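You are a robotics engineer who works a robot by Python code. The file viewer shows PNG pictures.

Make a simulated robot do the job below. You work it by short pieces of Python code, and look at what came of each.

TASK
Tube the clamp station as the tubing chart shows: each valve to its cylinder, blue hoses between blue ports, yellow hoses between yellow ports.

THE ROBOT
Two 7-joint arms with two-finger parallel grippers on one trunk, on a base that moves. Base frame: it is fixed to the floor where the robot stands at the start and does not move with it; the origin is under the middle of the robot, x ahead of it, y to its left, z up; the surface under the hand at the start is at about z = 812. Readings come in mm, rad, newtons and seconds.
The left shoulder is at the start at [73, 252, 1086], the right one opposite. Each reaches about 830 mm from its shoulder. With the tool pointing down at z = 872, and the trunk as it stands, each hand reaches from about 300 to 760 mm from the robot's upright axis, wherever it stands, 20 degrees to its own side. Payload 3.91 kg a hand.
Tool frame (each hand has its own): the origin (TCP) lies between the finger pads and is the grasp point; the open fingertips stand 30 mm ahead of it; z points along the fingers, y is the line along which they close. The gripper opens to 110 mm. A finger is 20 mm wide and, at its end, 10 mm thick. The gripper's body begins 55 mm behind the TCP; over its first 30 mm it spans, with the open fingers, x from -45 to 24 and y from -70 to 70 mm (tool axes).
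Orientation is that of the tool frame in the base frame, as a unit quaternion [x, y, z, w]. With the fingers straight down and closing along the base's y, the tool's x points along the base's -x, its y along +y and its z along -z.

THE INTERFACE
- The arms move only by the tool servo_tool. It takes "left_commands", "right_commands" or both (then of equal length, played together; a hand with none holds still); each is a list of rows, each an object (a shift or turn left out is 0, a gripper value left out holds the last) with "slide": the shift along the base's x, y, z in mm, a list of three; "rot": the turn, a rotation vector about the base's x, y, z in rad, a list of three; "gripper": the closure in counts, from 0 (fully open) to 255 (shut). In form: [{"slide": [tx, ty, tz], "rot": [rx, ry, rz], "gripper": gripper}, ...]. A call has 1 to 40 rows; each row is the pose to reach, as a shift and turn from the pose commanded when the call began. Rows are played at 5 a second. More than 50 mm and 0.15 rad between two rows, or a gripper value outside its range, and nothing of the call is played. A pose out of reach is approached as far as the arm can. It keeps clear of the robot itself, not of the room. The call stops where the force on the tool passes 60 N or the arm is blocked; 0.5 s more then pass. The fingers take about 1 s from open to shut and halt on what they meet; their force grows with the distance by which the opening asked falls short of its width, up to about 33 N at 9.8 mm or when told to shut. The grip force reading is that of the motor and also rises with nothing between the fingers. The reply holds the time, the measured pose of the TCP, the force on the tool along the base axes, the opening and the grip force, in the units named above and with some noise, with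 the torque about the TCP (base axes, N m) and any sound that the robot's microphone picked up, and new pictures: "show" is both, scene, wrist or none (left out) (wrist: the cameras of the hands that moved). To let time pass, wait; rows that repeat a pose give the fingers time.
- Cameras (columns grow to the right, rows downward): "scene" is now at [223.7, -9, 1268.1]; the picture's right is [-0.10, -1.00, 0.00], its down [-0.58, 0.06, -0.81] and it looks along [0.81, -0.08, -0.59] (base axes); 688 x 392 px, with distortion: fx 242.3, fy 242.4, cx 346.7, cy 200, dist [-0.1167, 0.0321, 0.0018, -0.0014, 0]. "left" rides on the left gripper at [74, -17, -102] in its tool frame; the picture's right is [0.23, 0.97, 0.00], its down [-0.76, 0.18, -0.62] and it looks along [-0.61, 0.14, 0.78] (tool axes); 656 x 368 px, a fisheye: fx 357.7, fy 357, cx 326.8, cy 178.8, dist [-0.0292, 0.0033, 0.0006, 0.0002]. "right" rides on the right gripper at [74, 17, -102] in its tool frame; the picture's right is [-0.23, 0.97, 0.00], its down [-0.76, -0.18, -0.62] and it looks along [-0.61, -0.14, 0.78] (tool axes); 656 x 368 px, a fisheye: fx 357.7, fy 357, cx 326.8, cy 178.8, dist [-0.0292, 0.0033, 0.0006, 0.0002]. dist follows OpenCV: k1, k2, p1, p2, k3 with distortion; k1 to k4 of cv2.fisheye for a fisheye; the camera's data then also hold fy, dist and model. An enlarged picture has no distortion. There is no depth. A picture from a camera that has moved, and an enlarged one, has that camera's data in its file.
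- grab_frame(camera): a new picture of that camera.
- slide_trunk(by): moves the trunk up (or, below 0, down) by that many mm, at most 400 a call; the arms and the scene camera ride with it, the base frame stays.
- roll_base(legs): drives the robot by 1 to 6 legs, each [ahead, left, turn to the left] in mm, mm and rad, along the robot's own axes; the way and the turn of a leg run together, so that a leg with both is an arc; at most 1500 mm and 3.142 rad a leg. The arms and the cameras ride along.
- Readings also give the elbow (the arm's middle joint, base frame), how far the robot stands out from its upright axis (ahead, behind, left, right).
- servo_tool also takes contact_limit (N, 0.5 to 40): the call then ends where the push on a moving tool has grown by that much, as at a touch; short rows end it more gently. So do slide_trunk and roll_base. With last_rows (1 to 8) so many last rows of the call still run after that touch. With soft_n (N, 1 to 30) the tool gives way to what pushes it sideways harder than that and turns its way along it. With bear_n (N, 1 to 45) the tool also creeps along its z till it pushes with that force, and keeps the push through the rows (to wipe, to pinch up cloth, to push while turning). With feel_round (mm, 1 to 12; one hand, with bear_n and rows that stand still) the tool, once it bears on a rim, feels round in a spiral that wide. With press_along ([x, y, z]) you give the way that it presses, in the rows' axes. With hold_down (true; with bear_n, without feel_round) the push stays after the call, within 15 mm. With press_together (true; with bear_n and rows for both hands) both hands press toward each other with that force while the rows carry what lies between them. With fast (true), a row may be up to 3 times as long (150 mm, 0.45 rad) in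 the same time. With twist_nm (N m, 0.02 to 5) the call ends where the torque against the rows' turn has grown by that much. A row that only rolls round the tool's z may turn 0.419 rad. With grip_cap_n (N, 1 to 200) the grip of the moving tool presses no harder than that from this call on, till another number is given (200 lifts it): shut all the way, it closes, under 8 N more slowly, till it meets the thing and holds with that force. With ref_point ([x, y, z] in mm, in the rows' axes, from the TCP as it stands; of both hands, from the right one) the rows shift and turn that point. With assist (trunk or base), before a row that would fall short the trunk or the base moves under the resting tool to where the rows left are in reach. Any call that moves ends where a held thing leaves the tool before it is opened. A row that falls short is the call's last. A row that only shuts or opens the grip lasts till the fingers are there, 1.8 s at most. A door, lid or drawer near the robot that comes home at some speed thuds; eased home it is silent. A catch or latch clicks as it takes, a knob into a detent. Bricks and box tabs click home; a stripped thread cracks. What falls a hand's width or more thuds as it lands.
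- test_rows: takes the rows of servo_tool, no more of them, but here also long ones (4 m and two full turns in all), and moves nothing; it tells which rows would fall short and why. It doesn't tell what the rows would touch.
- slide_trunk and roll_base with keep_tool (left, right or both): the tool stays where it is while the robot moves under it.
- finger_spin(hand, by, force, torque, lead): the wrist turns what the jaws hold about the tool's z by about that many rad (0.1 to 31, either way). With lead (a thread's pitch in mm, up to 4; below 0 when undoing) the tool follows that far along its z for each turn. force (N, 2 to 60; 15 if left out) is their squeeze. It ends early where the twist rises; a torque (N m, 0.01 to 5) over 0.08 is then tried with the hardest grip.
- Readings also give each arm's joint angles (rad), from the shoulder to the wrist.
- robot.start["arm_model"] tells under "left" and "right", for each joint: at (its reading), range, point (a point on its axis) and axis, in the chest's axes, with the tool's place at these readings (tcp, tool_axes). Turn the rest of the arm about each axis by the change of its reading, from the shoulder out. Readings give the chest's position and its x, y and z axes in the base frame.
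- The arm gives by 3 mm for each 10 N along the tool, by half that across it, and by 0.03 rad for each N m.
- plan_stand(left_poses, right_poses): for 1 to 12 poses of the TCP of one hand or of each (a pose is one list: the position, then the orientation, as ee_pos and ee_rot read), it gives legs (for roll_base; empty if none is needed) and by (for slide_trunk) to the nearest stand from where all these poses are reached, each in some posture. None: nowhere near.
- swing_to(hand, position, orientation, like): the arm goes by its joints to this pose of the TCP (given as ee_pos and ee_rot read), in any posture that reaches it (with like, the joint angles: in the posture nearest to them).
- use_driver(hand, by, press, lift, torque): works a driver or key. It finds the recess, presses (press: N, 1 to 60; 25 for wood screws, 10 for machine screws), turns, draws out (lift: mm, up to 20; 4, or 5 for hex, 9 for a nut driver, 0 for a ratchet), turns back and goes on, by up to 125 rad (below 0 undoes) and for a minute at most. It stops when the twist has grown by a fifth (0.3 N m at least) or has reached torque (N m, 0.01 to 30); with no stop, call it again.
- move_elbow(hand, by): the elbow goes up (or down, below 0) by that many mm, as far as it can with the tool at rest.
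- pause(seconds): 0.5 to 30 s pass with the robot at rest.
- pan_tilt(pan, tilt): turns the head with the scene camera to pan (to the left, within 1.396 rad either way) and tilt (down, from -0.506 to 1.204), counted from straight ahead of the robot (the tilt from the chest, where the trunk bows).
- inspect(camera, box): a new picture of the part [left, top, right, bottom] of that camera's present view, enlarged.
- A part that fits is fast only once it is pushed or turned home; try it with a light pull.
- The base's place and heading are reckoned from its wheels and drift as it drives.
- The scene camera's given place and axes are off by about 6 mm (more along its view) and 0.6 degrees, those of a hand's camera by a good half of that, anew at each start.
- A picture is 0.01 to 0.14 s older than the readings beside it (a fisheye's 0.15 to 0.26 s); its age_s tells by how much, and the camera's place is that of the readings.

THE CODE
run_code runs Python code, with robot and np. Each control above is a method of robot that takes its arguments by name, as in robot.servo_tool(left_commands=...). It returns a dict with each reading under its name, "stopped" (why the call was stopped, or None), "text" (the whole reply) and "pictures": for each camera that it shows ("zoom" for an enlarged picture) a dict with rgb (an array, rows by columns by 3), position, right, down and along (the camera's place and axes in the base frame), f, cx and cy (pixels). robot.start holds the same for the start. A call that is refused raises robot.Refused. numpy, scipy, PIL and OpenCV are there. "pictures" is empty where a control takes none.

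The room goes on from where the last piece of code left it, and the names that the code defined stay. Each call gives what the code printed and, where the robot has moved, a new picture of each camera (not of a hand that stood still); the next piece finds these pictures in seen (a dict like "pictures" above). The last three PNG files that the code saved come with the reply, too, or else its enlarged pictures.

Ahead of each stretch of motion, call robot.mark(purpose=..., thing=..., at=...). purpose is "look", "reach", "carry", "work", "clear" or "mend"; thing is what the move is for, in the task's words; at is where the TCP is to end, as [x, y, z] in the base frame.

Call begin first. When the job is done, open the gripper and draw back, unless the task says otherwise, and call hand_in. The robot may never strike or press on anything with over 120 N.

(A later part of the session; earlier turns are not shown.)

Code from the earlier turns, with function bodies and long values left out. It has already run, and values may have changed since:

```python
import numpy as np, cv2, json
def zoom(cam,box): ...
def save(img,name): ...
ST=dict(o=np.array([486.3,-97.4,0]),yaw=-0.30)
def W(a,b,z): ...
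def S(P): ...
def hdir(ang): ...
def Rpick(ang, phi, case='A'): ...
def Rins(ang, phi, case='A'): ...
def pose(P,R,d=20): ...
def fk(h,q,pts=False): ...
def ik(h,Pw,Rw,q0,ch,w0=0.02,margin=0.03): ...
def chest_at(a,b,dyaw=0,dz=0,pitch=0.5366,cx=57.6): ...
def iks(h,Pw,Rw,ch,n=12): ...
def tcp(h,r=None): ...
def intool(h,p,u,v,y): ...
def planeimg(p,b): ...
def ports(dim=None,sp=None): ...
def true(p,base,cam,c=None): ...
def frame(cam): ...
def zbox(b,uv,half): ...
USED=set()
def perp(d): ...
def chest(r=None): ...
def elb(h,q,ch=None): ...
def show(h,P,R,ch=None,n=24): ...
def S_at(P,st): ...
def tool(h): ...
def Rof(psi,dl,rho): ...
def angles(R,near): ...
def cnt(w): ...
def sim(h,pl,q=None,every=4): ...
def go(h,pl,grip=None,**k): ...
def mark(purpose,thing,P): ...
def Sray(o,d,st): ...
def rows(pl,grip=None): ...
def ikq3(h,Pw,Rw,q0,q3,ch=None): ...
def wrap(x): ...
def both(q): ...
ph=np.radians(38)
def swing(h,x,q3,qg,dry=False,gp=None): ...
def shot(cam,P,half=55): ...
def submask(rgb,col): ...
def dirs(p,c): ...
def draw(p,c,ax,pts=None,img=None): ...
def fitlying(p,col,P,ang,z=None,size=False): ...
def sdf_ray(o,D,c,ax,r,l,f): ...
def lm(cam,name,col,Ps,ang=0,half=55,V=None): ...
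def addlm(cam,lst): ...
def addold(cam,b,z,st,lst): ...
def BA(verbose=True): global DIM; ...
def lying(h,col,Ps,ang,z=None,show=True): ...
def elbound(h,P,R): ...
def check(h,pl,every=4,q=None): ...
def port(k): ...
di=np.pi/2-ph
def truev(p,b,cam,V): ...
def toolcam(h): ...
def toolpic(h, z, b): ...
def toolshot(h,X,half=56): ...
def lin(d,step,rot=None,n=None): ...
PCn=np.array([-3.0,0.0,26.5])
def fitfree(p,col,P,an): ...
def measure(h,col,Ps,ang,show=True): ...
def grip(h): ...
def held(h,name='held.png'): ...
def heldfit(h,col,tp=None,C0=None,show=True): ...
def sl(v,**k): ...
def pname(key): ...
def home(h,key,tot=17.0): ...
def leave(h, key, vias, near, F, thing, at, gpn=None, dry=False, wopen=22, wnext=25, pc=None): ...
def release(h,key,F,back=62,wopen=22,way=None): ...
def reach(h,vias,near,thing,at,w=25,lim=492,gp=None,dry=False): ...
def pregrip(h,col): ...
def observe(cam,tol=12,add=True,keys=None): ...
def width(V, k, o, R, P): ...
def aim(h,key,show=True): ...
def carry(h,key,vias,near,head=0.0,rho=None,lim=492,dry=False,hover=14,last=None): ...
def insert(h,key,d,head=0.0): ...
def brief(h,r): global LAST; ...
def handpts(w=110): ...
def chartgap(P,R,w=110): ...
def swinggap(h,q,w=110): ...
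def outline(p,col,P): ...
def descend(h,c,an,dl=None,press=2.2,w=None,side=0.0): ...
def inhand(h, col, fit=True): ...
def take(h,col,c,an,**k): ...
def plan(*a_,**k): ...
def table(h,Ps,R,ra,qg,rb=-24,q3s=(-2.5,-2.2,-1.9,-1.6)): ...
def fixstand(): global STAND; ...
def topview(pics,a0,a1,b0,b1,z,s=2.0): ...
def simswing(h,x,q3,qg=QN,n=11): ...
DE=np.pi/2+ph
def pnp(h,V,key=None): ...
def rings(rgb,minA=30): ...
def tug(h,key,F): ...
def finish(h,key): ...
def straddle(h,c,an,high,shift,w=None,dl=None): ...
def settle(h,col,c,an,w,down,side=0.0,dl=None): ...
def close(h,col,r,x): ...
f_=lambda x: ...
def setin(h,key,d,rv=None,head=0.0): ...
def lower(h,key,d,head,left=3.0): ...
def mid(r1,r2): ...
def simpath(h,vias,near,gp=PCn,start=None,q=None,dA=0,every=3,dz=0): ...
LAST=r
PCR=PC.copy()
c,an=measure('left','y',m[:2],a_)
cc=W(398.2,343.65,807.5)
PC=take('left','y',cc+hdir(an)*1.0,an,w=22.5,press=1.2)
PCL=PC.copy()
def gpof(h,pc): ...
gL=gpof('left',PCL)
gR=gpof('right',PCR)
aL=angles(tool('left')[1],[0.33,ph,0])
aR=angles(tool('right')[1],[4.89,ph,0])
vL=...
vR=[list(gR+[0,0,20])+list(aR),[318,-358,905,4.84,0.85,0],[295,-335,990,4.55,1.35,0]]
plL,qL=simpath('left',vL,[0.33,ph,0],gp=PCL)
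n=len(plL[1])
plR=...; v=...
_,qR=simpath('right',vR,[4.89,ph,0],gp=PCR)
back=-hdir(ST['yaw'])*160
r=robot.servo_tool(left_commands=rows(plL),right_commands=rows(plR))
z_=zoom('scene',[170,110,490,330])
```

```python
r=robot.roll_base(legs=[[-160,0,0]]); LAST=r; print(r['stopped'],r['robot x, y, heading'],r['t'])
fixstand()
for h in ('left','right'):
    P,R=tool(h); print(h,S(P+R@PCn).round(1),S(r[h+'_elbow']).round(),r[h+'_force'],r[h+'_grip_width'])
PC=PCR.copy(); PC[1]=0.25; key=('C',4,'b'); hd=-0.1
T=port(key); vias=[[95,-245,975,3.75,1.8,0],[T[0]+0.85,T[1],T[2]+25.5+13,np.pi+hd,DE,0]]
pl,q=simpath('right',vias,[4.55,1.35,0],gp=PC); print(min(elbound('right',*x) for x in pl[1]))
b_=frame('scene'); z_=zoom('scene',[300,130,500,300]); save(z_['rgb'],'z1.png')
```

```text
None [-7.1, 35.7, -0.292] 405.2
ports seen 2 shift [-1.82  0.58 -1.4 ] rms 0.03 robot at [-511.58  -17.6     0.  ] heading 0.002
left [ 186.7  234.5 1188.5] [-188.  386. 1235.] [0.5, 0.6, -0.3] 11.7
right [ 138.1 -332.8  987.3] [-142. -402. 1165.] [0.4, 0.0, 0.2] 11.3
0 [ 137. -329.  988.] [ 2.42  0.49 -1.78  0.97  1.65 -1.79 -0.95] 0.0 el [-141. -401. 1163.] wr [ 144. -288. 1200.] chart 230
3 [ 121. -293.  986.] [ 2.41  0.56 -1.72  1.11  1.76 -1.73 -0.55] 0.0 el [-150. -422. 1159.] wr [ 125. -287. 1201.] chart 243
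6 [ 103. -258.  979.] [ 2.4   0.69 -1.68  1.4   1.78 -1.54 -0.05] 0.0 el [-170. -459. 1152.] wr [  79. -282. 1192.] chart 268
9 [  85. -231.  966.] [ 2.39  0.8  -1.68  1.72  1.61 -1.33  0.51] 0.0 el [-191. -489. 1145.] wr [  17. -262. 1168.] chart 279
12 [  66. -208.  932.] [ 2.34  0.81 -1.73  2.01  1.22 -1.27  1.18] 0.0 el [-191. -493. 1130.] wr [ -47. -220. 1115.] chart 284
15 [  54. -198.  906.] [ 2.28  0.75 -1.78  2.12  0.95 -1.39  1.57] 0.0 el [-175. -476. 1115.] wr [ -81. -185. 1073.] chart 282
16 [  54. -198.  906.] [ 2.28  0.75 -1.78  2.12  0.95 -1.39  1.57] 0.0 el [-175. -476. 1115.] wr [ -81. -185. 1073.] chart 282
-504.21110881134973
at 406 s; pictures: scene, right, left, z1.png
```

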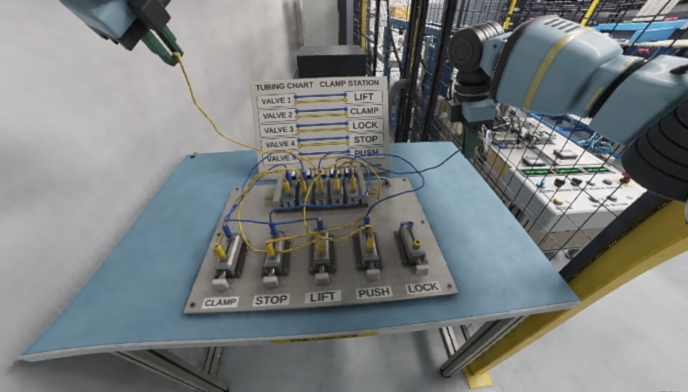

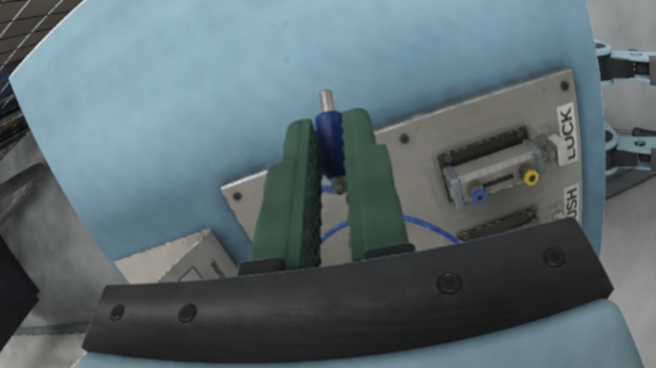

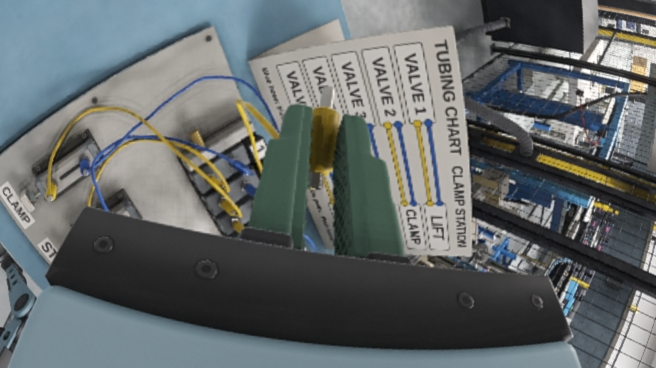

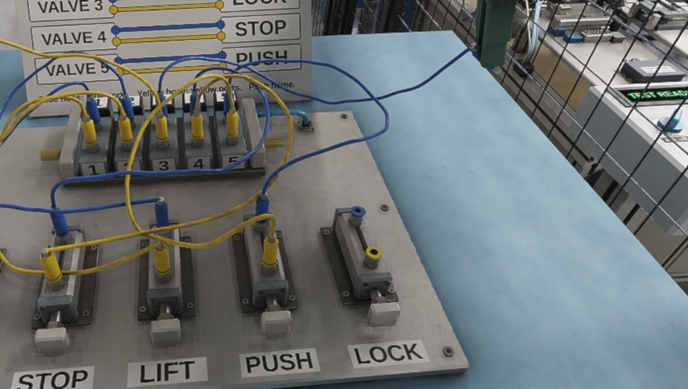

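```python
hd=-0.25
vias=[[100,-222,980,3.55,1.62,0],[T[0]+0.85,T[1]-0.5,T[2]+25.5+13,np.pi+hd,DE,0]]
pl,q=simpath('right',vias,[4.55,1.35,0],gp=PC); bd=min(elbound('right',*x) for x in pl[1]); t=robot.test_rows(right_commands=rows(pl))['text']; print(bd,t)
if t.startswith('every') and bd>-500:
    mark('carry','blue hose to '+pname(key),pl[1][-1][0]-[0,0,13]); r=go('right',pl); d,_=aim('right',key)
```

```text
0 [ 137. -329.  988.] [ 2.42  0.48 -1.78  0.97  1.65 -1.79 -0.95] 0.0 el [-140. -399. 1163.] wr [ 145. -286. 1199.] chart 229
3 [ 128. -286.  987.] [ 2.41  0.43 -1.76  0.97  1.73 -1.82 -0.56] 0.0 el [-134. -384. 1163.] wr [ 145. -255. 1200.] chart 227
6 [ 114. -245.  984.] [ 2.41  0.47 -1.72  1.12  1.8  -1.74 -0.07] 0.0 el [-138. -396. 1162.] wr [ 124. -237. 1200.] chart 245
9 [  97. -220.  979.] [ 2.42  0.58 -1.71  1.39  1.78 -1.58  0.45] 0.0 el [-153. -427. 1163.] wr [  79. -227. 1194.] chart 274
12 [  79. -206.  955.] [ 2.42  0.69 -1.74  1.73  1.56 -1.39  1.  ] 0.0 el [-171. -459. 1157.] wr [  12. -210. 1160.] chart 284
15 [  60. -199.  917.] [ 2.37  0.7  -1.83  2.03  1.12 -1.39  1.6 ] 0.0 el [-169. -461. 1141.] wr [ -60. -176. 1095.] chart 281
18 [  54. -199.  906.] [ 2.35  0.67 -1.86  2.09  1.   -1.44  1.75] 0.0 el [-163. -456. 1135.] wr [ -77. -165. 1073.] chart 280
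-476.1429056129281 every row is in reach
t=409.7 stop=None gp=[  53.4 -198.3  905.8] F=[0.1, 0.2, 0.8] w=11.3 q=[ 2.39  0.67 -1.88  2.09  1.02 -1.43  1.75] el=[-164. -457. 1140.] cz=1085.6 
pnp e [ 0.7  2.6 -0.7  0.3  0.1  0.1] rms 0.29 {'C4b': 4.207}
tip-port [-0.06  0.45 16.77] axis [-5.  2.]
at 410 s; pictures: scene, right, aim.png
```

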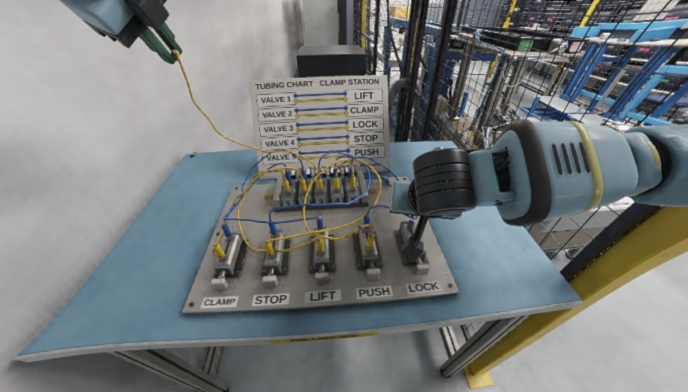

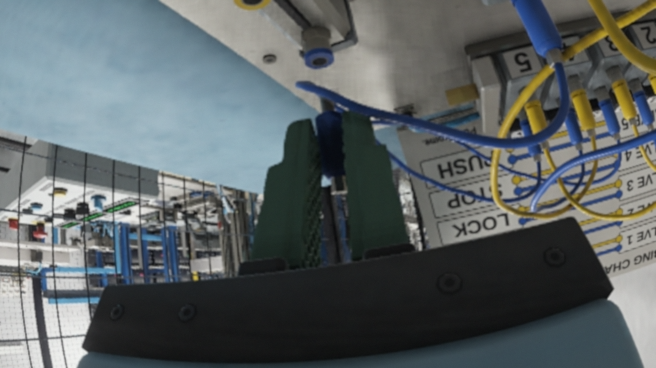

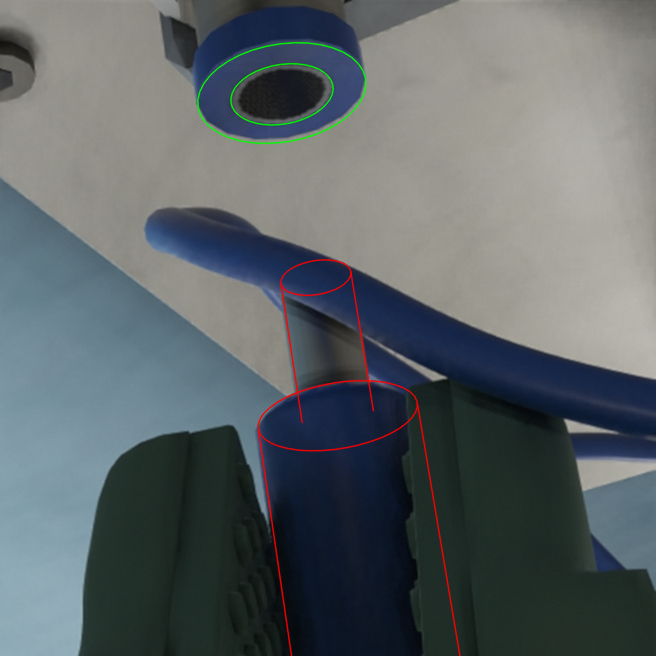

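```python
bR=frame('right'); zR=zoom('right',[260,0,600,200]); save(zR['rgb'][::-1,::-1],'zr.png')
zR2=zoom('right',[285,60,405,150]); save(zR2['rgb'][::-1,::-1],'zr2.png')
bS=frame('scene'); zS=zoom('scene',[340,170,450,260]); save(zS['rgb'],'zs.png')
```

```text
at 410 s; pictures: zr.png, zr2.png, zs.png
```

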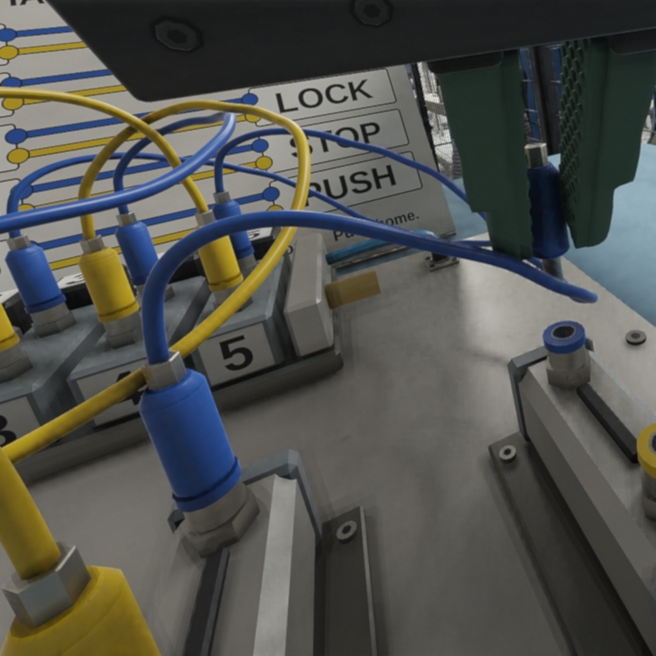

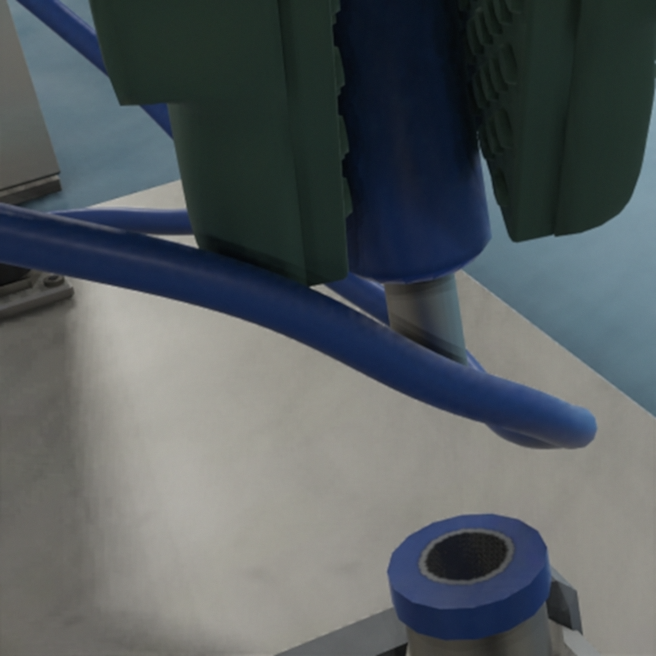

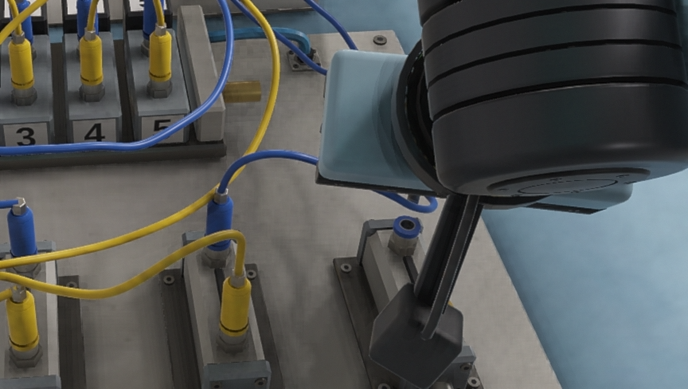

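```python
an_=[np.pi+hd,DE,0]
vias=[[60,-201,950]+an_,[48,-201,978]+an_,[10,-199,955]+an_,[14,-198.5,916]+an_,[T[0]+1.3,T[1]-0.8,T[2]+25.5+8]+an_]
pl=plan('right',vias,an_,gp=PC,v=32); bd=min(elbound('right',*x) for x in pl[1]); t=robot.test_rows(right_commands=rows(pl))['text']; print(len(pl[1]),bd,t)
if t.startswith('every') and bd>-505:
    mark('mend','blue hose to '+pname(key)+', clear of the PUSH hose',pl[1][-1][0]); r=go('right',pl); d,_=aim('right',key)
    bR=frame('right'); zR=zoom('right',[260,0,600,200]); save(zR['rgb'][::-1,::-1],'zr.png')
```

```text
10 -478.31300591729797 every row is in reach
t=411.8 stop=None gp=[  56.  -198.7  898.8] F=[0.3, 0.9, -0.6] w=11.3 q=[ 2.36  0.66 -1.89  2.08  0.98 -1.42  1.77] el=[-162. -455. 1136.] cz=1089.0 
pnp e [ 0.6  1.9 -1.   0.3 -0.8  0.4] rms 0.56 {'C4y': 4.168, 'C4b': 4.2}
tip-port [2.33 0.05 9.16] axis [ 4. -2.]
at 412 s; pictures: scene, right, aim.png, zr.png
```

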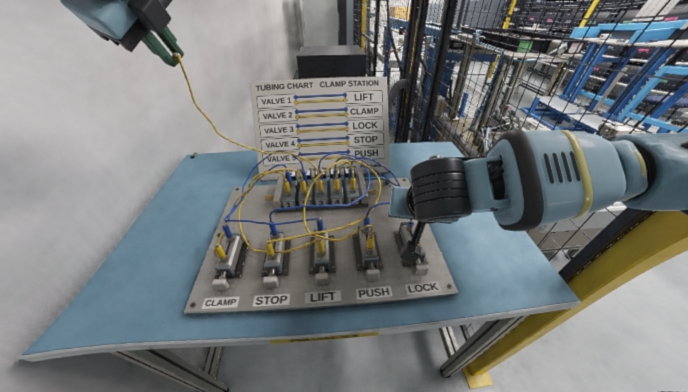

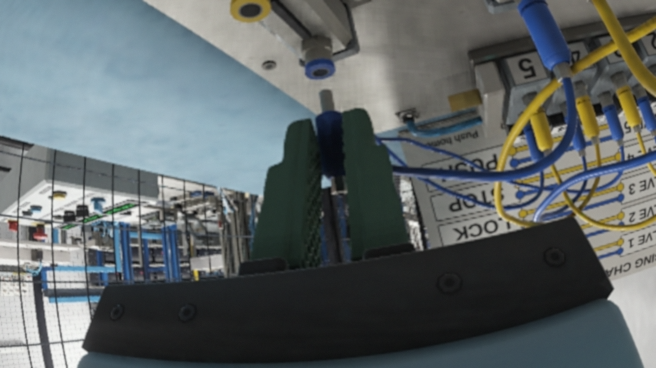

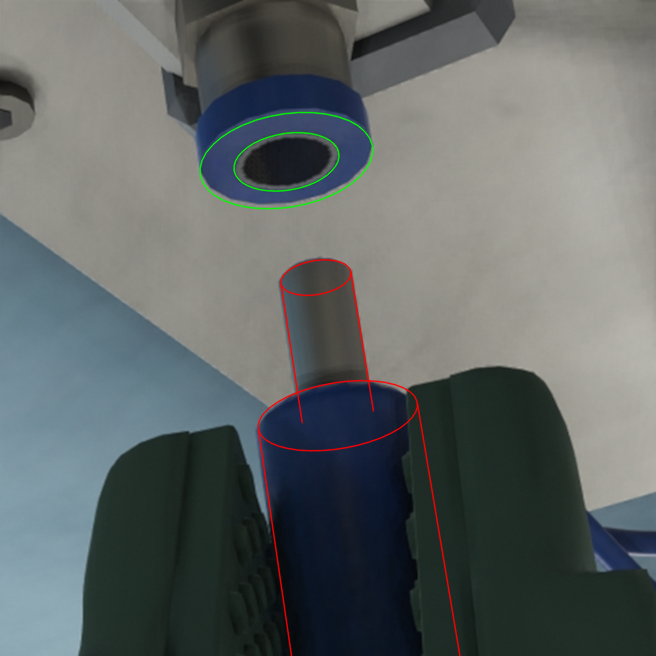

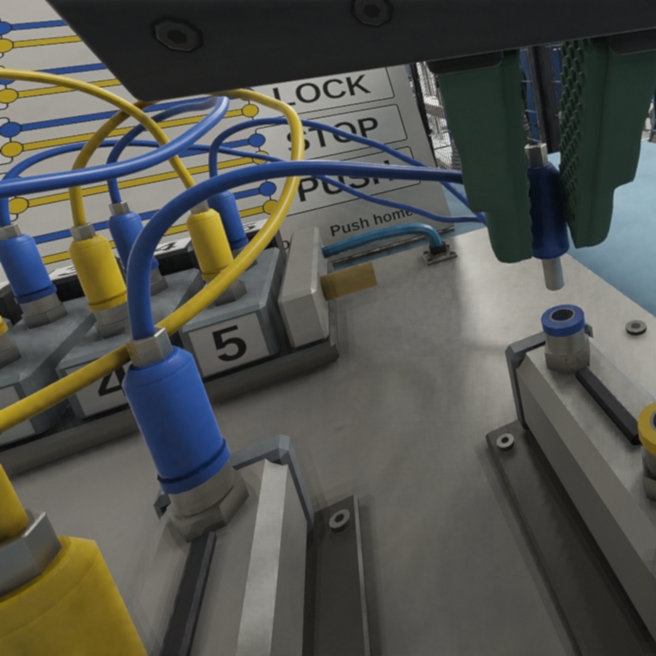

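```python
d=lower('right',key,d,hd,left=2.5)
print(d)
F=insert('right',key,d,head=hd)
```

```text
t=413.0 stop=None gp=[  54.3 -199.3  893. ] F=[0.4, 0.9, 0.3] w=11.3 q=[ 2.38  0.66 -1.92  2.09  0.98 -1.41  1.78] el=[-161. -453. 1137.] cz=1085.6 
pnp e [ 0.   0.9 -0.5  0.2 -0.   0. ] rms 0.04 {'C4y': 4.145}
tip-port [ 0.67 -0.97  2.23] axis [ 4. -3.]
[-0.36  1.13 -2.23]
t=414.7 stop=None gp=[  54.4 -199.4  885.9] F=[-0.6, -0.3, 3.8] w=11.3 q=[ 2.37  0.66 -1.92  2.09  0.96 -1.41  1.79] el=[-163. -451. 1133.] cz=1085.7 
pnp e [ 1.2  3.  -1.7  0.4  0.1  0.1] rms 0.46 {'C4y': 4.191}
tip-port [ 0.58  0.   -2.38] axis [ 7. -3.]
t=416.2 stop=None gp=[  54.7 -197.5  876.9] F=[-2.9, -1.4, 17.7] w=11.3 q=[ 2.34  0.65 -1.93  2.09  0.92 -1.41  1.81] el=[-158. -451. 1127.] cz=1086.2 ['heard: snap']
pnp e [-0.7  2.8 -1.2  0.3 -0.2 -0. ] rms 0.26 {'C4y': 4.199}
tip-port [  0.79  -0.09 -12.01] axis [23. -7.]
pushed: depth 12.0 F 17.7 snap True
t=417.1 stop=None gp=[  55.3 -199.5  876.4] F=[1.0, 1.1, -6.4] w=11.3 q=[ 2.34  0.66 -1.92  2.08  0.95 -1.4   1.79] el=[-160. -451. 1127.] cz=1086.8 
pnp e [ 0.9  2.4 -2.1  0.5  0.   0.1] rms 0.42 {'C4y': 4.191}
tip-port [  0.63   0.   -12.48] axis [-2. -1.]
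pulled: depth 12.5 F [1.0, 1.1, -6.4]
at 417 s; pictures: scene, right, aim.png
```

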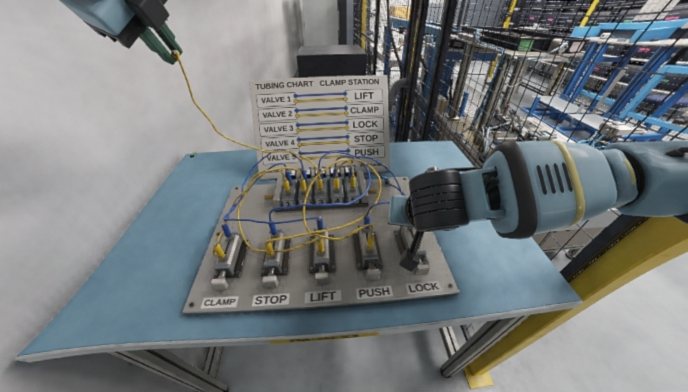

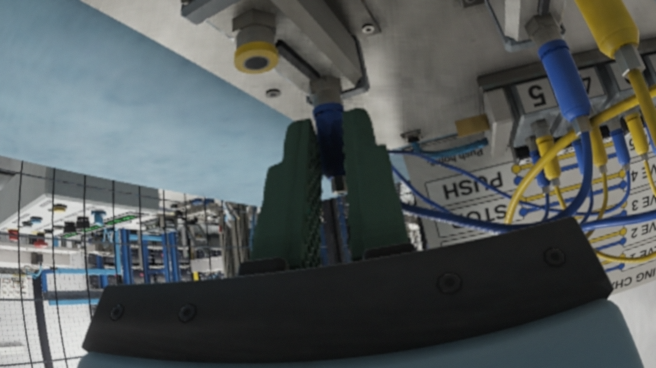

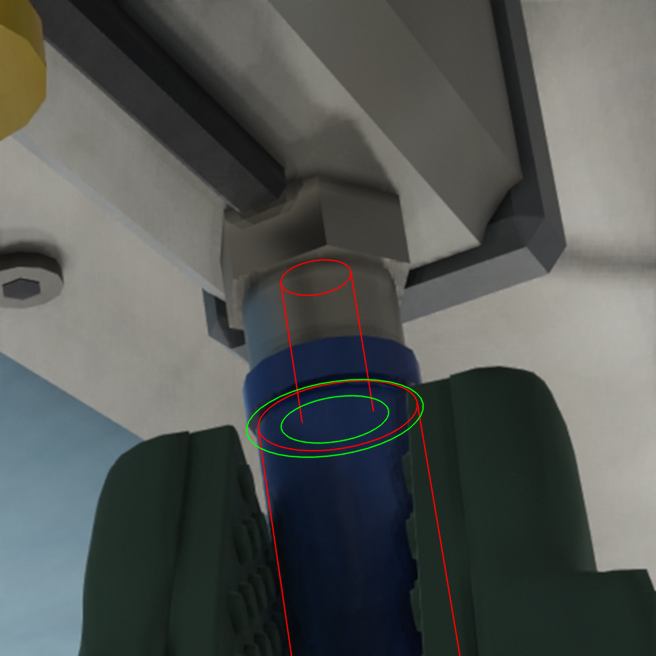

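```python
r=release('right',key,F,back=55)
vias=[[10,-235,978,np.pi-0.2,1.7,0],[0,-360,975,np.pi-0.05,1.05,0]]
pl,q=simpath('right',vias,[np.pi-0.25,DE,0]); bd=min(elbound('right',*x) for x in pl[1]); t=robot.test_rows(right_commands=rows(pl))['text']; print(len(pl[1]),bd,t)
if t.startswith('every') and bd>-510:
    mark('clear','blue hose in '+pname(key),pl[1][-1][0]); r=go('right',pl,grip=0)
b_=frame('scene'); z_=zoom('scene',[280,130,480,300]); save(z_['rgb'],'z1.png')
```

```text
t=419.0 stop=None gp=[  22.2 -190.2  920.8] F=[0.2, -0.7, -0.4] w=22.2 q=[ 2.42  0.67 -1.86  2.2   1.04 -1.5   1.83] el=[-166. -455. 1153.] cz=1086.8 
0 [  22. -191.  925.] [ 2.43  0.68 -1.85  2.18  1.08 -1.49  1.81] 0.0 el [-169. -456. 1153.] wr [-107. -159. 1096.] chart 318
3 [  14. -215.  968.] [ 2.48  0.76 -1.71  1.99  1.54 -1.52  1.45] 0.0 el [-189. -477. 1166.] wr [ -55. -199. 1173.] chart 344
6 [   7. -261.  978.] [ 2.45  0.79 -1.67  1.7   1.87 -1.7   1.09] 0.0 el [-193. -486. 1156.] wr [  16. -262. 1194.] chart 352
9 [   1. -336.  976.] [ 2.41  0.77 -1.75  1.35  2.04 -1.98  0.71] 0.0 el [-187. -482. 1146.] wr [  87. -343. 1175.] chart 334
12 [  -0. -360.  975.] [ 2.52  0.73 -2.01  1.24  2.16 -1.98  0.54] 0.0 el [-185. -471. 1170.] wr [ 105. -365. 1164.] chart 332
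13 -495.5595571569652 every row is in reach
t=422.1 stop=None gp=[  -2.1 -358.7  973.2] F=[0.0, -0.7, 0.5] w=110.0 q=[ 2.51  0.74 -1.97  1.24  2.15 -2.    0.56] el=[-185. -473. 1166.] cz=1085.0
at 422 s; pictures: scene, right, z1.png
```

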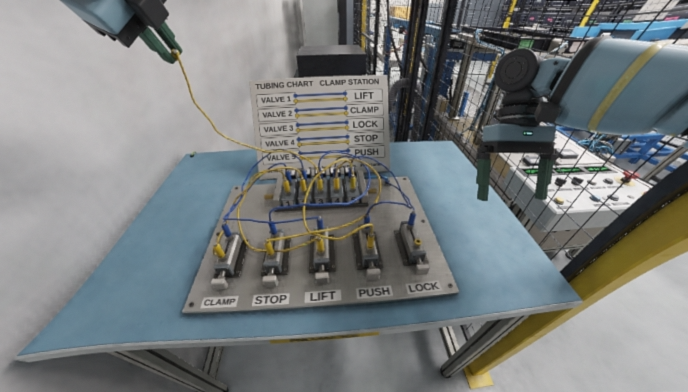

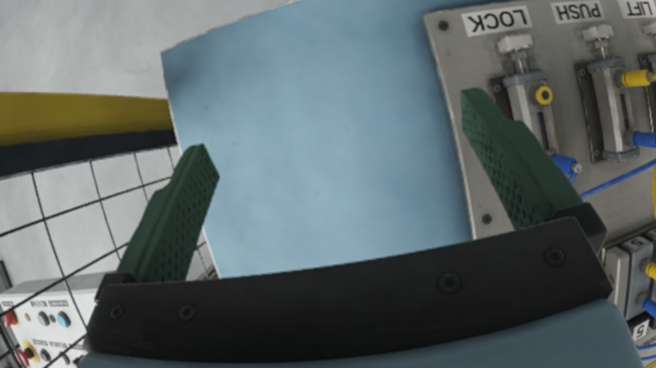

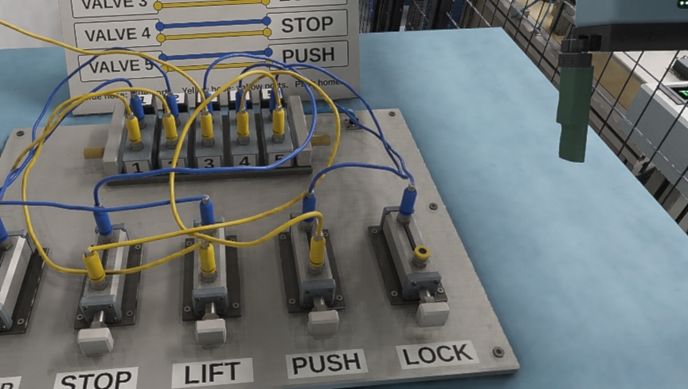

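```python
PC=PCL.copy(); key=('C',4,'y'); hd=-0.35; T=port(key)
vias=[[145,30,1185,-0.1,di,-1.9],[75,-160,1110,-0.3,di,-2.75],[6,-199,985,hd,di,-3.1],[T[0]+0.9,T[1]-1.8,T[2]+25.5+13,hd,di,-np.pi]]
pl,q=simpath('left',vias,[0.1,0.85,-1.0],gp=PC); t=robot.test_rows(left_commands=rows(pl))['text']; print(len(pl[1]),t)
PR,RR_=tool('right'); XR=np.array([PR+RR_@p for p in handpts(110)])
print('gap to right hand',min(np.linalg.norm(np.array([P+R@p for p in handpts(12)])[:,None]-XR[None],axis=2).min() for P,R in pl[1]))
if t.startswith('every'):
    mark('carry','yellow hose to '+pname(key),pl[1][-1][0]-[0,0,13]); r=go('left',pl); d,_=aim('left',key)
    b2=frame('left'); save(cv2.resize(b2['rgb'],None,fx=2,fy=2,interpolation=cv2.INTER_CUBIC)[::-1,::-1],'left.png')
```

```text
0 [ 185.  227. 1189.] [ 2.7   0.55 -1.68  1.22  1.48 -1.41 -1.36] 0.0 el [-187.  382. 1236.] wr [  46.  217. 1353.] chart 294
3 [ 170.  137. 1188.] [ 2.7   0.41 -1.64  1.22  1.52 -1.43 -0.9 ] 0.0 el [-172.  340. 1246.] wr [  35.  140. 1356.] chart 306
6 [ 145.   32. 1185.] [ 2.7   0.24 -1.61  1.2   1.55 -1.44 -0.37] 0.0 el [-161.  283. 1254.] wr [  13.   48. 1354.] chart 326
9 [ 113.  -83. 1159.] [ 2.67  0.03 -1.59  1.17  1.54 -1.39  0.19] 0.0 el [-154.  214. 1249.] wr [ -18.  -51. 1327.] chart 342
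12 [  62. -171. 1094.] [ 2.62 -0.11 -1.61  1.27  1.48 -1.32  0.81] 0.0 el [-150.  168. 1229.] wr [ -66. -127. 1262.] chart 357
15 [   6. -199.  984.] [ 2.5  -0.15 -1.71  1.53  1.29 -1.25  1.39] 0.0 el [-135.  154. 1191.] wr [-121. -152. 1151.] chart 357
18 [   1. -200.  906.] [ 2.39 -0.18 -1.82  1.57  1.15 -1.19  1.56] 0.0 el [-126.  145. 1152.] wr [-126. -153. 1073.] chart 325
19 [   1. -200.  906.] [ 2.39 -0.18 -1.82  1.57  1.15 -1.19  1.56] 0.0 el [-126.  145. 1152.] wr [-126. -153. 1073.] chart 325
20 every row is in reach
gap to right hand 46.92739640709323
t=426.9 stop=None gp=[  -1.  -201.7  905.8] F=[-0.7, -0.2, -0.2] w=11.7 q=[ 2.37 -0.18 -1.82  1.57  1.14 -1.2   1.57] el=[-124.  145. 1154.] cz=1089.8 
pnp e [ 3.6  1.4 -1.   0.1  0.5  0.2] rms 0.08 {'C4y': 4.192}
tip-port [-1.2   0.02 15.21] axis [-1.  1.]
at 427 s; pictures: scene, left, aim.png, left.png
```

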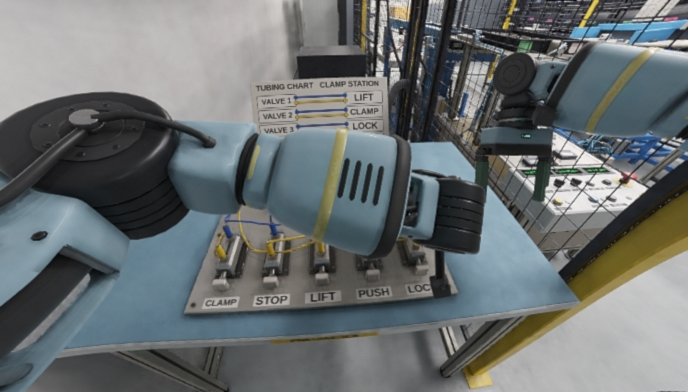

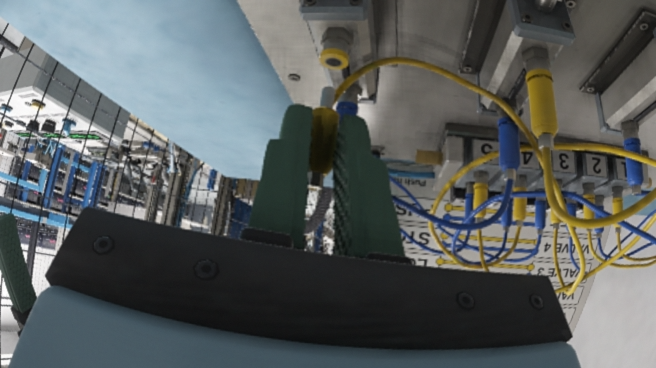

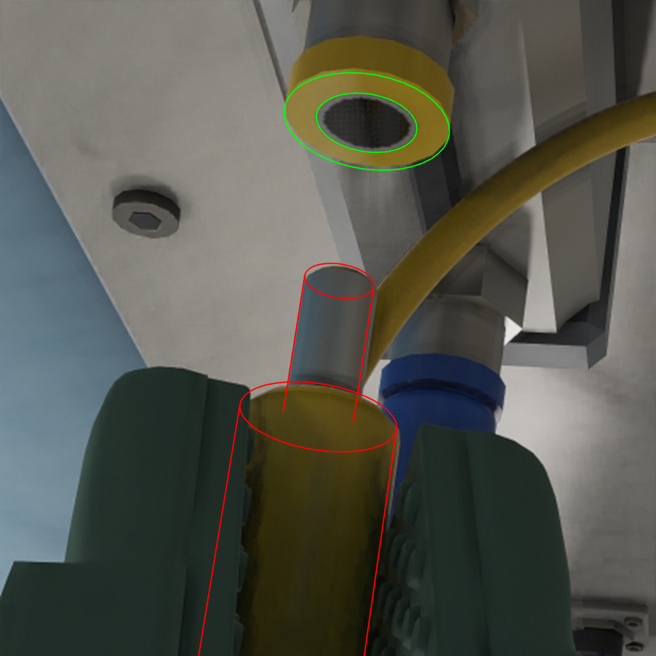

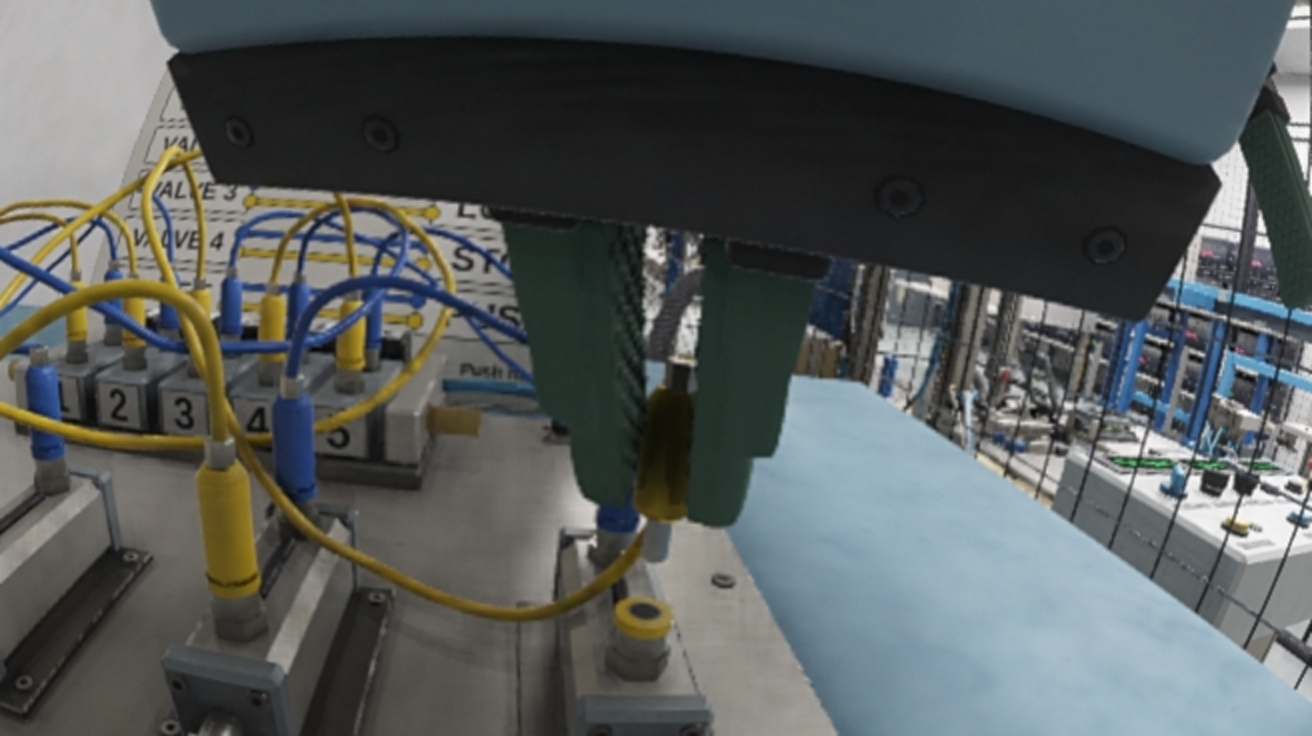

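```python
d=lower('left',key,d,hd,left=2.5)
```

```text
t=428.0 stop=None gp=[   3.2 -199.9  892.9] F=[-1.0, 0.0, -1.2] w=11.7 q=[ 2.37 -0.19 -1.85  1.56  1.13 -1.17  1.58] el=[-127.  140. 1151.] cz=1088.2 
pnp e [ 2.1  2.9 -1.7  0.3  0.4  0.1] rms 0.38 {'C4y': 4.181}
tip-port [2.57 0.46 4.11] axis [-1.  1.]
at 428 s; pictures: scene, left, aim.png
```

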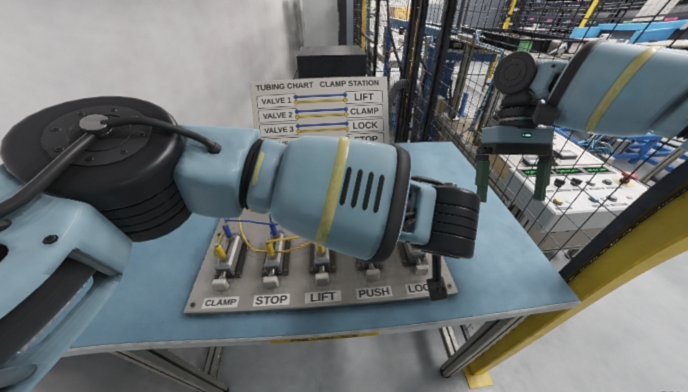

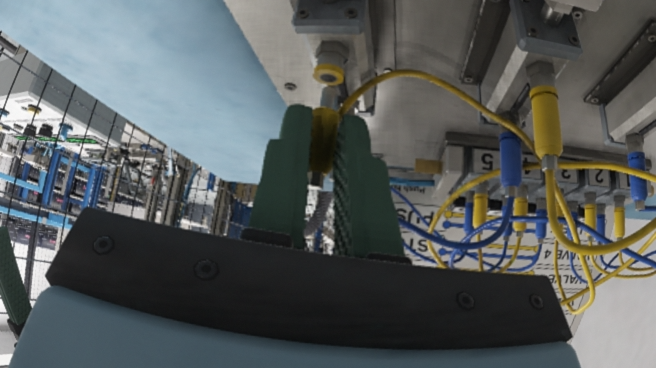

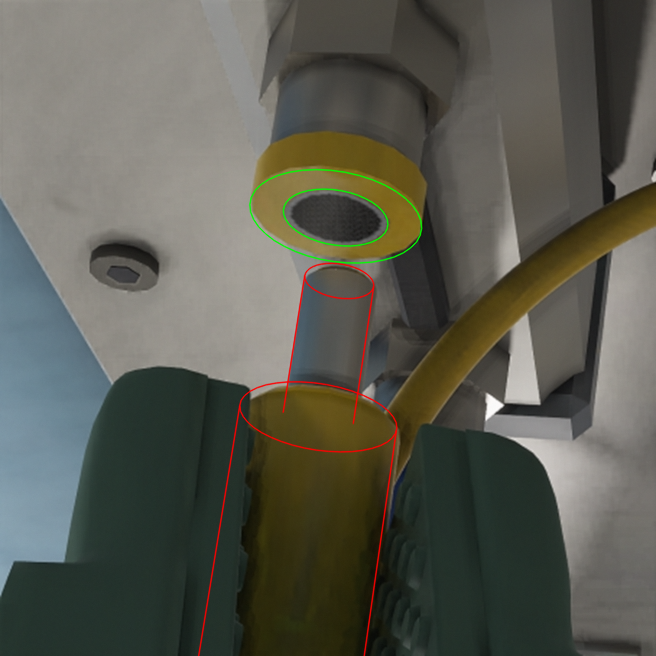

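```python
F=insert('left',key,d,head=hd)
```

```text
t=429.5 stop=None gp=[   1.7 -199.7  885.6] F=[-1.2, 1.6, 5.6] w=11.7 q=[ 2.35 -0.19 -1.86  1.56  1.11 -1.17  1.59] el=[-123.  140. 1143.] cz=1088.2 
no ports seen
tip-port [ 1.45 -0.69 -4.46] axis [2. 1.]
t=431.0 stop=None gp=[   1.3 -200.7  876.5] F=[-2.3, 3.9, 22.3] w=11.7 q=[ 2.33 -0.2  -1.87  1.57  1.07 -1.17  1.62] el=[-126.  142. 1138.] cz=1089.2 ['heard: snap']
no ports seen
tip-port [  1.39  -1.85 -13.5 ] axis [18. -6.]
pushed: depth 13.5 F 22.3 snap True
t=431.9 stop=None gp=[   0.6 -201.7  877.5] F=[-2.5, -0.3, -8.1] w=11.7 q=[ 2.36 -0.2  -1.87  1.56  1.12 -1.16  1.59] el=[-126.  140. 1142.] cz=1084.5 
no ports seen
tip-port [  0.04  -2.57 -12.56] axis [-10.   4.]
pulled: depth 12.6 F [-2.5, -0.3, -8.1]
at 432 s; pictures: scene, left, aim.png
```

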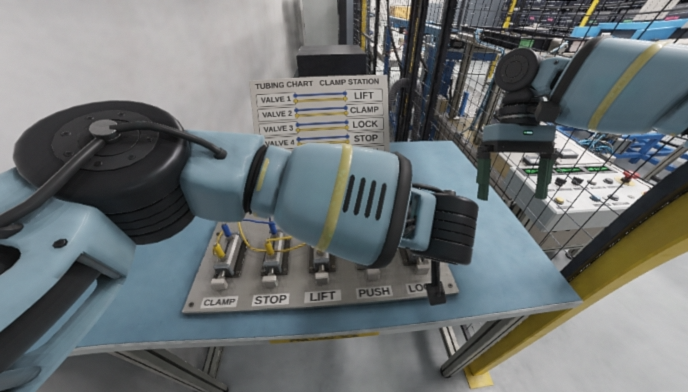

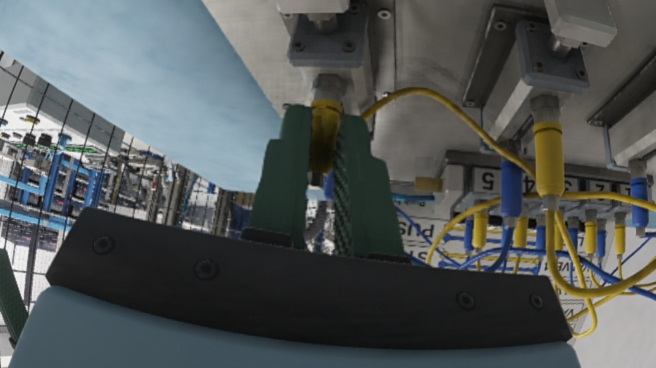

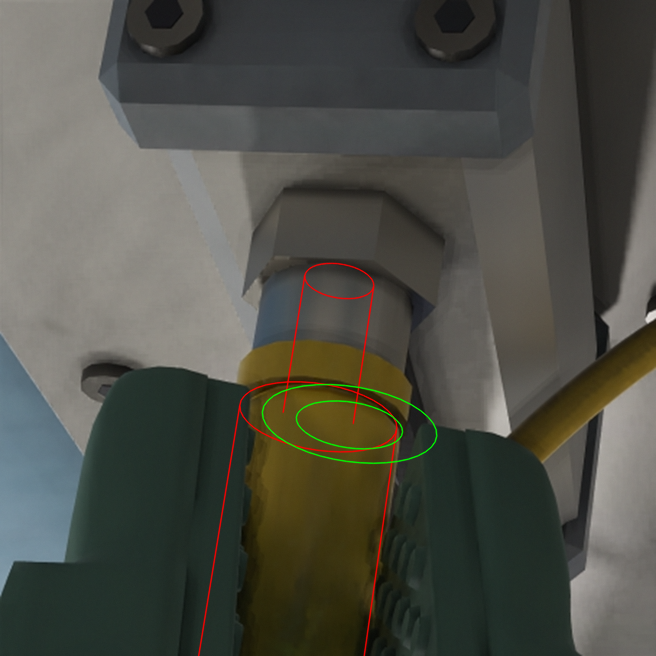

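```python
r=release('left',key,F,back=60)
vias=[[-55,-120,985,np.pi-0.25,2.05,0],[-40,110,1010,np.pi-0.1,1.45,0],[0,320,985,np.pi,1.0,0]]
pl,q=simpath('left',vias,[np.pi+hd,DE,0]); bd=max(elbound('left',*x) for x in pl[1]); t=robot.test_rows(left_commands=rows(pl))['text']; print(len(pl[1]),bd,t)
if t.startswith('every') and bd<482:
    mark('clear','yellow hose in '+pname(key),pl[1][-1][0]); r=go('left',pl,grip=lambda i,n: None if i<3 else 0)
b_=frame('scene'); z_=zoom('scene',[195,130,455,310]); save(z_['rgb'],'z1.png')
```

```text
t=433.8 stop=None gp=[ -34.  -189.1  924.8] F=[0.3, 0.2, -1.7] w=22.4 q=[ 2.45 -0.15 -1.79  1.71  1.17 -1.24  1.65] el=[-131.  153. 1177.] cz=1087.6 
0 [ -36. -184.  931.] [ 2.46 -0.14 -1.78  1.72  1.2  -1.26  1.64] 0.0 el [-129.  157. 1181.] wr [-162. -139. 1102.] chart 371
3 [-55. -94. 991.] [ 2.53  0.09 -1.62  1.82  1.56 -1.43  1.52] 0.0 el [-132.  233. 1211.] wr [-142.  -74. 1188.] chart 416
6 [ -47.   35. 1007.] [ 2.49  0.4  -1.57  1.8   1.88 -1.61  1.26] 0.0 el [-142.  335. 1194.] wr [ -64.   37. 1223.] chart 417
9 [ -33.  164. 1008.] [ 2.44  0.63 -1.6   1.64  2.05 -1.85  1.  ] 0.0 el [-166.  404. 1167.] wr [  16.  160. 1219.] chart 390
12 [ -8. 288. 992.] [ 2.54  0.68 -1.97  1.3   2.19 -1.98  0.59] 0.0 el [-183.  422. 1180.] wr [  95.  286. 1182.] chart 342
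15 [ -0. 320. 985.] [ 2.6   0.63 -2.19  1.17  2.27 -1.98  0.42] 0.0 el [-180.  410. 1192.] wr [ 114.  320. 1169.] chart 325
16 437.719662086913 every row is in reach
t=437.3 stop=None gp=[  0.5 320.7 984.6] F=[-0.3, -0.2, 0.7] w=109.7 q=[ 2.56  0.65 -2.09  1.16  2.22 -2.02  0.44] el=[-179.  415. 1177.] cz=1085.4
at 437 s; pictures: scene, left, z1.png
```

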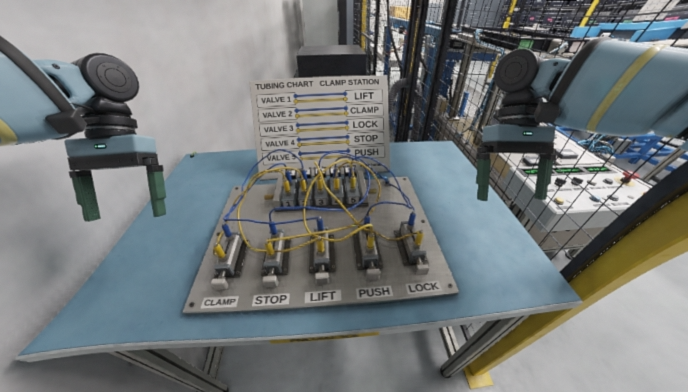

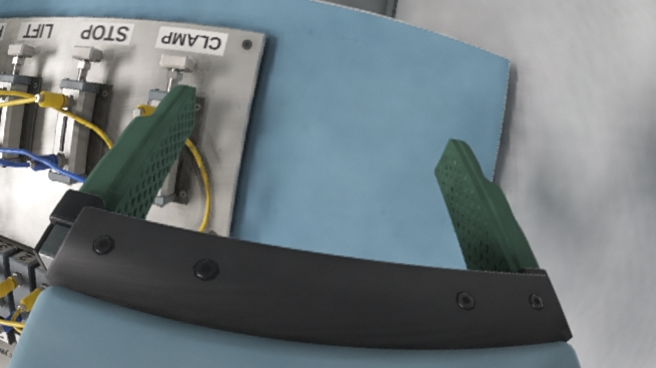

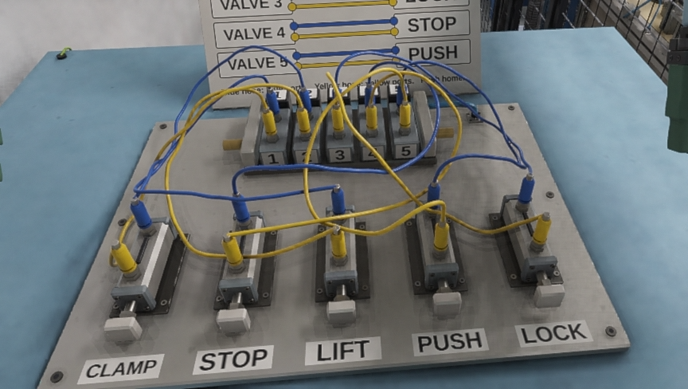

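```python
save(zoom('scene',[208,143,322,233])['rgb'],'a.png')
save(zoom('scene',[312,143,426,233])['rgb'],'b.png')
save(zoom('scene',[245,72,395,172])['rgb'],'c.png')
```

```text
at 437 s; pictures: a.png, b.png, c.png
```

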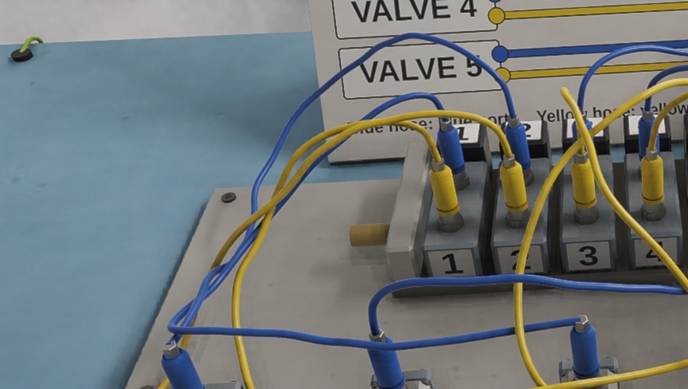

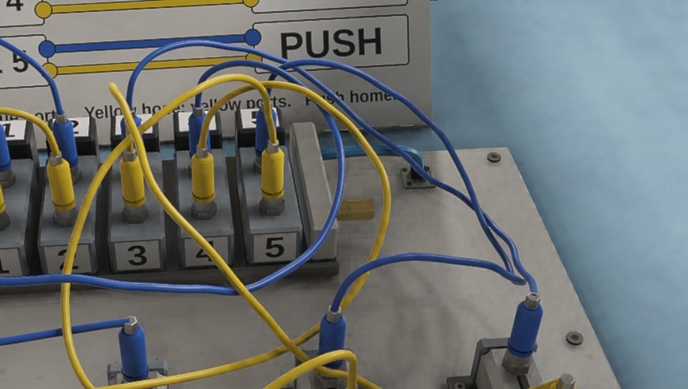

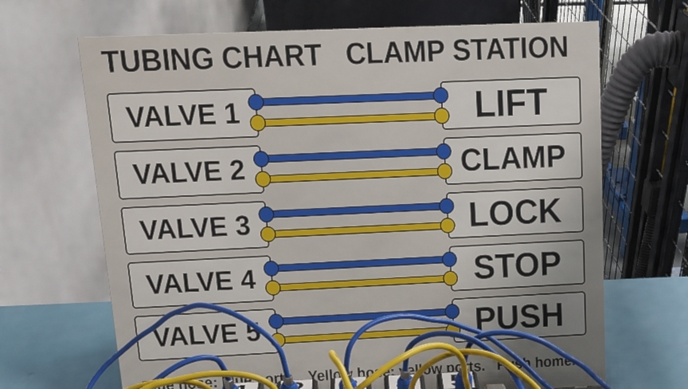

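```python
save(zoom('scene',[205,205,335,275])['rgb'],'d.png')
save(zoom('scene',[310,200,435,272])['rgb'],'e.png')
save(zoom('scene',[270,150,375,210])['rgb'],'f.png')
print(len(USED),sorted(USED))
```

```text
20 [('C', 0, 'b'), ('C', 0, 'y'), ('C', 1, 'b'), ('C', 1, 'y'), ('C', 2, 'b'), ('C', 2, 'y'), ('C', 3, 'b'), ('C', 3, 'y'), ('C', 4, 'b'), ('C', 4, 'y'), ('V', 0, 'b'), ('V', 0, 'y'), ('V', 1, 'b'), ('V', 1, 'y'), ('V', 2, 'b'), ('V', 2, 'y'), ('V', 3, 'b'), ('V', 3, 'y'), ('V', 4, 'b'), ('V', 4, 'y')]
at 437 s; pictures: d.png, e.png, f.png
```

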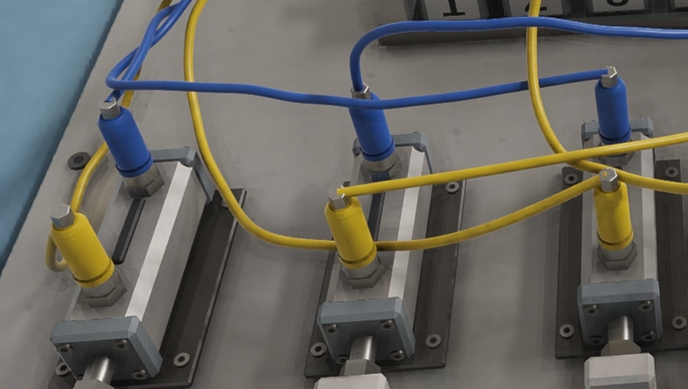

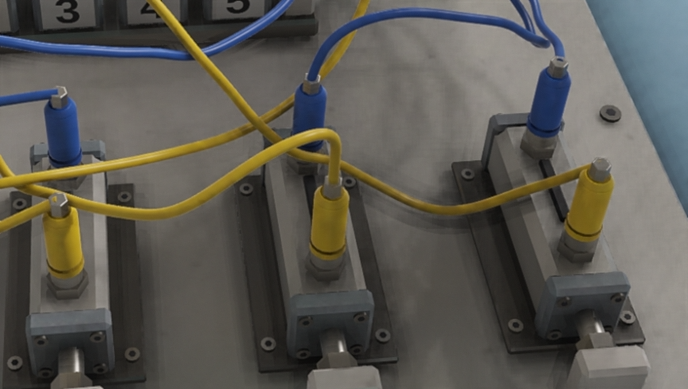

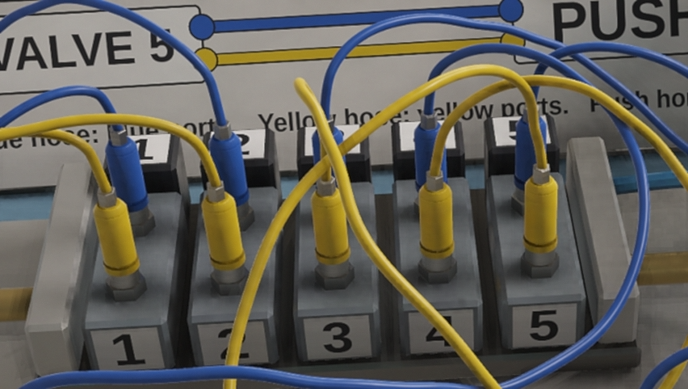

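```python
z=zoom('scene',[222,150,322,222]); im=z['rgb']; print(im.shape)
save(cv2.resize(im,None,fx=2,fy=2,interpolation=cv2.INTER_CUBIC),'a.png')
z=zoom('scene',[215,170,275,230]); save(cv2.resize(z['rgb'],None,fx=2,fy=2,interpolation=cv2.INTER_CUBIC),'b.png')
```

```text
(389, 688, 3)
at 437 s; pictures: a.png, b.png
```

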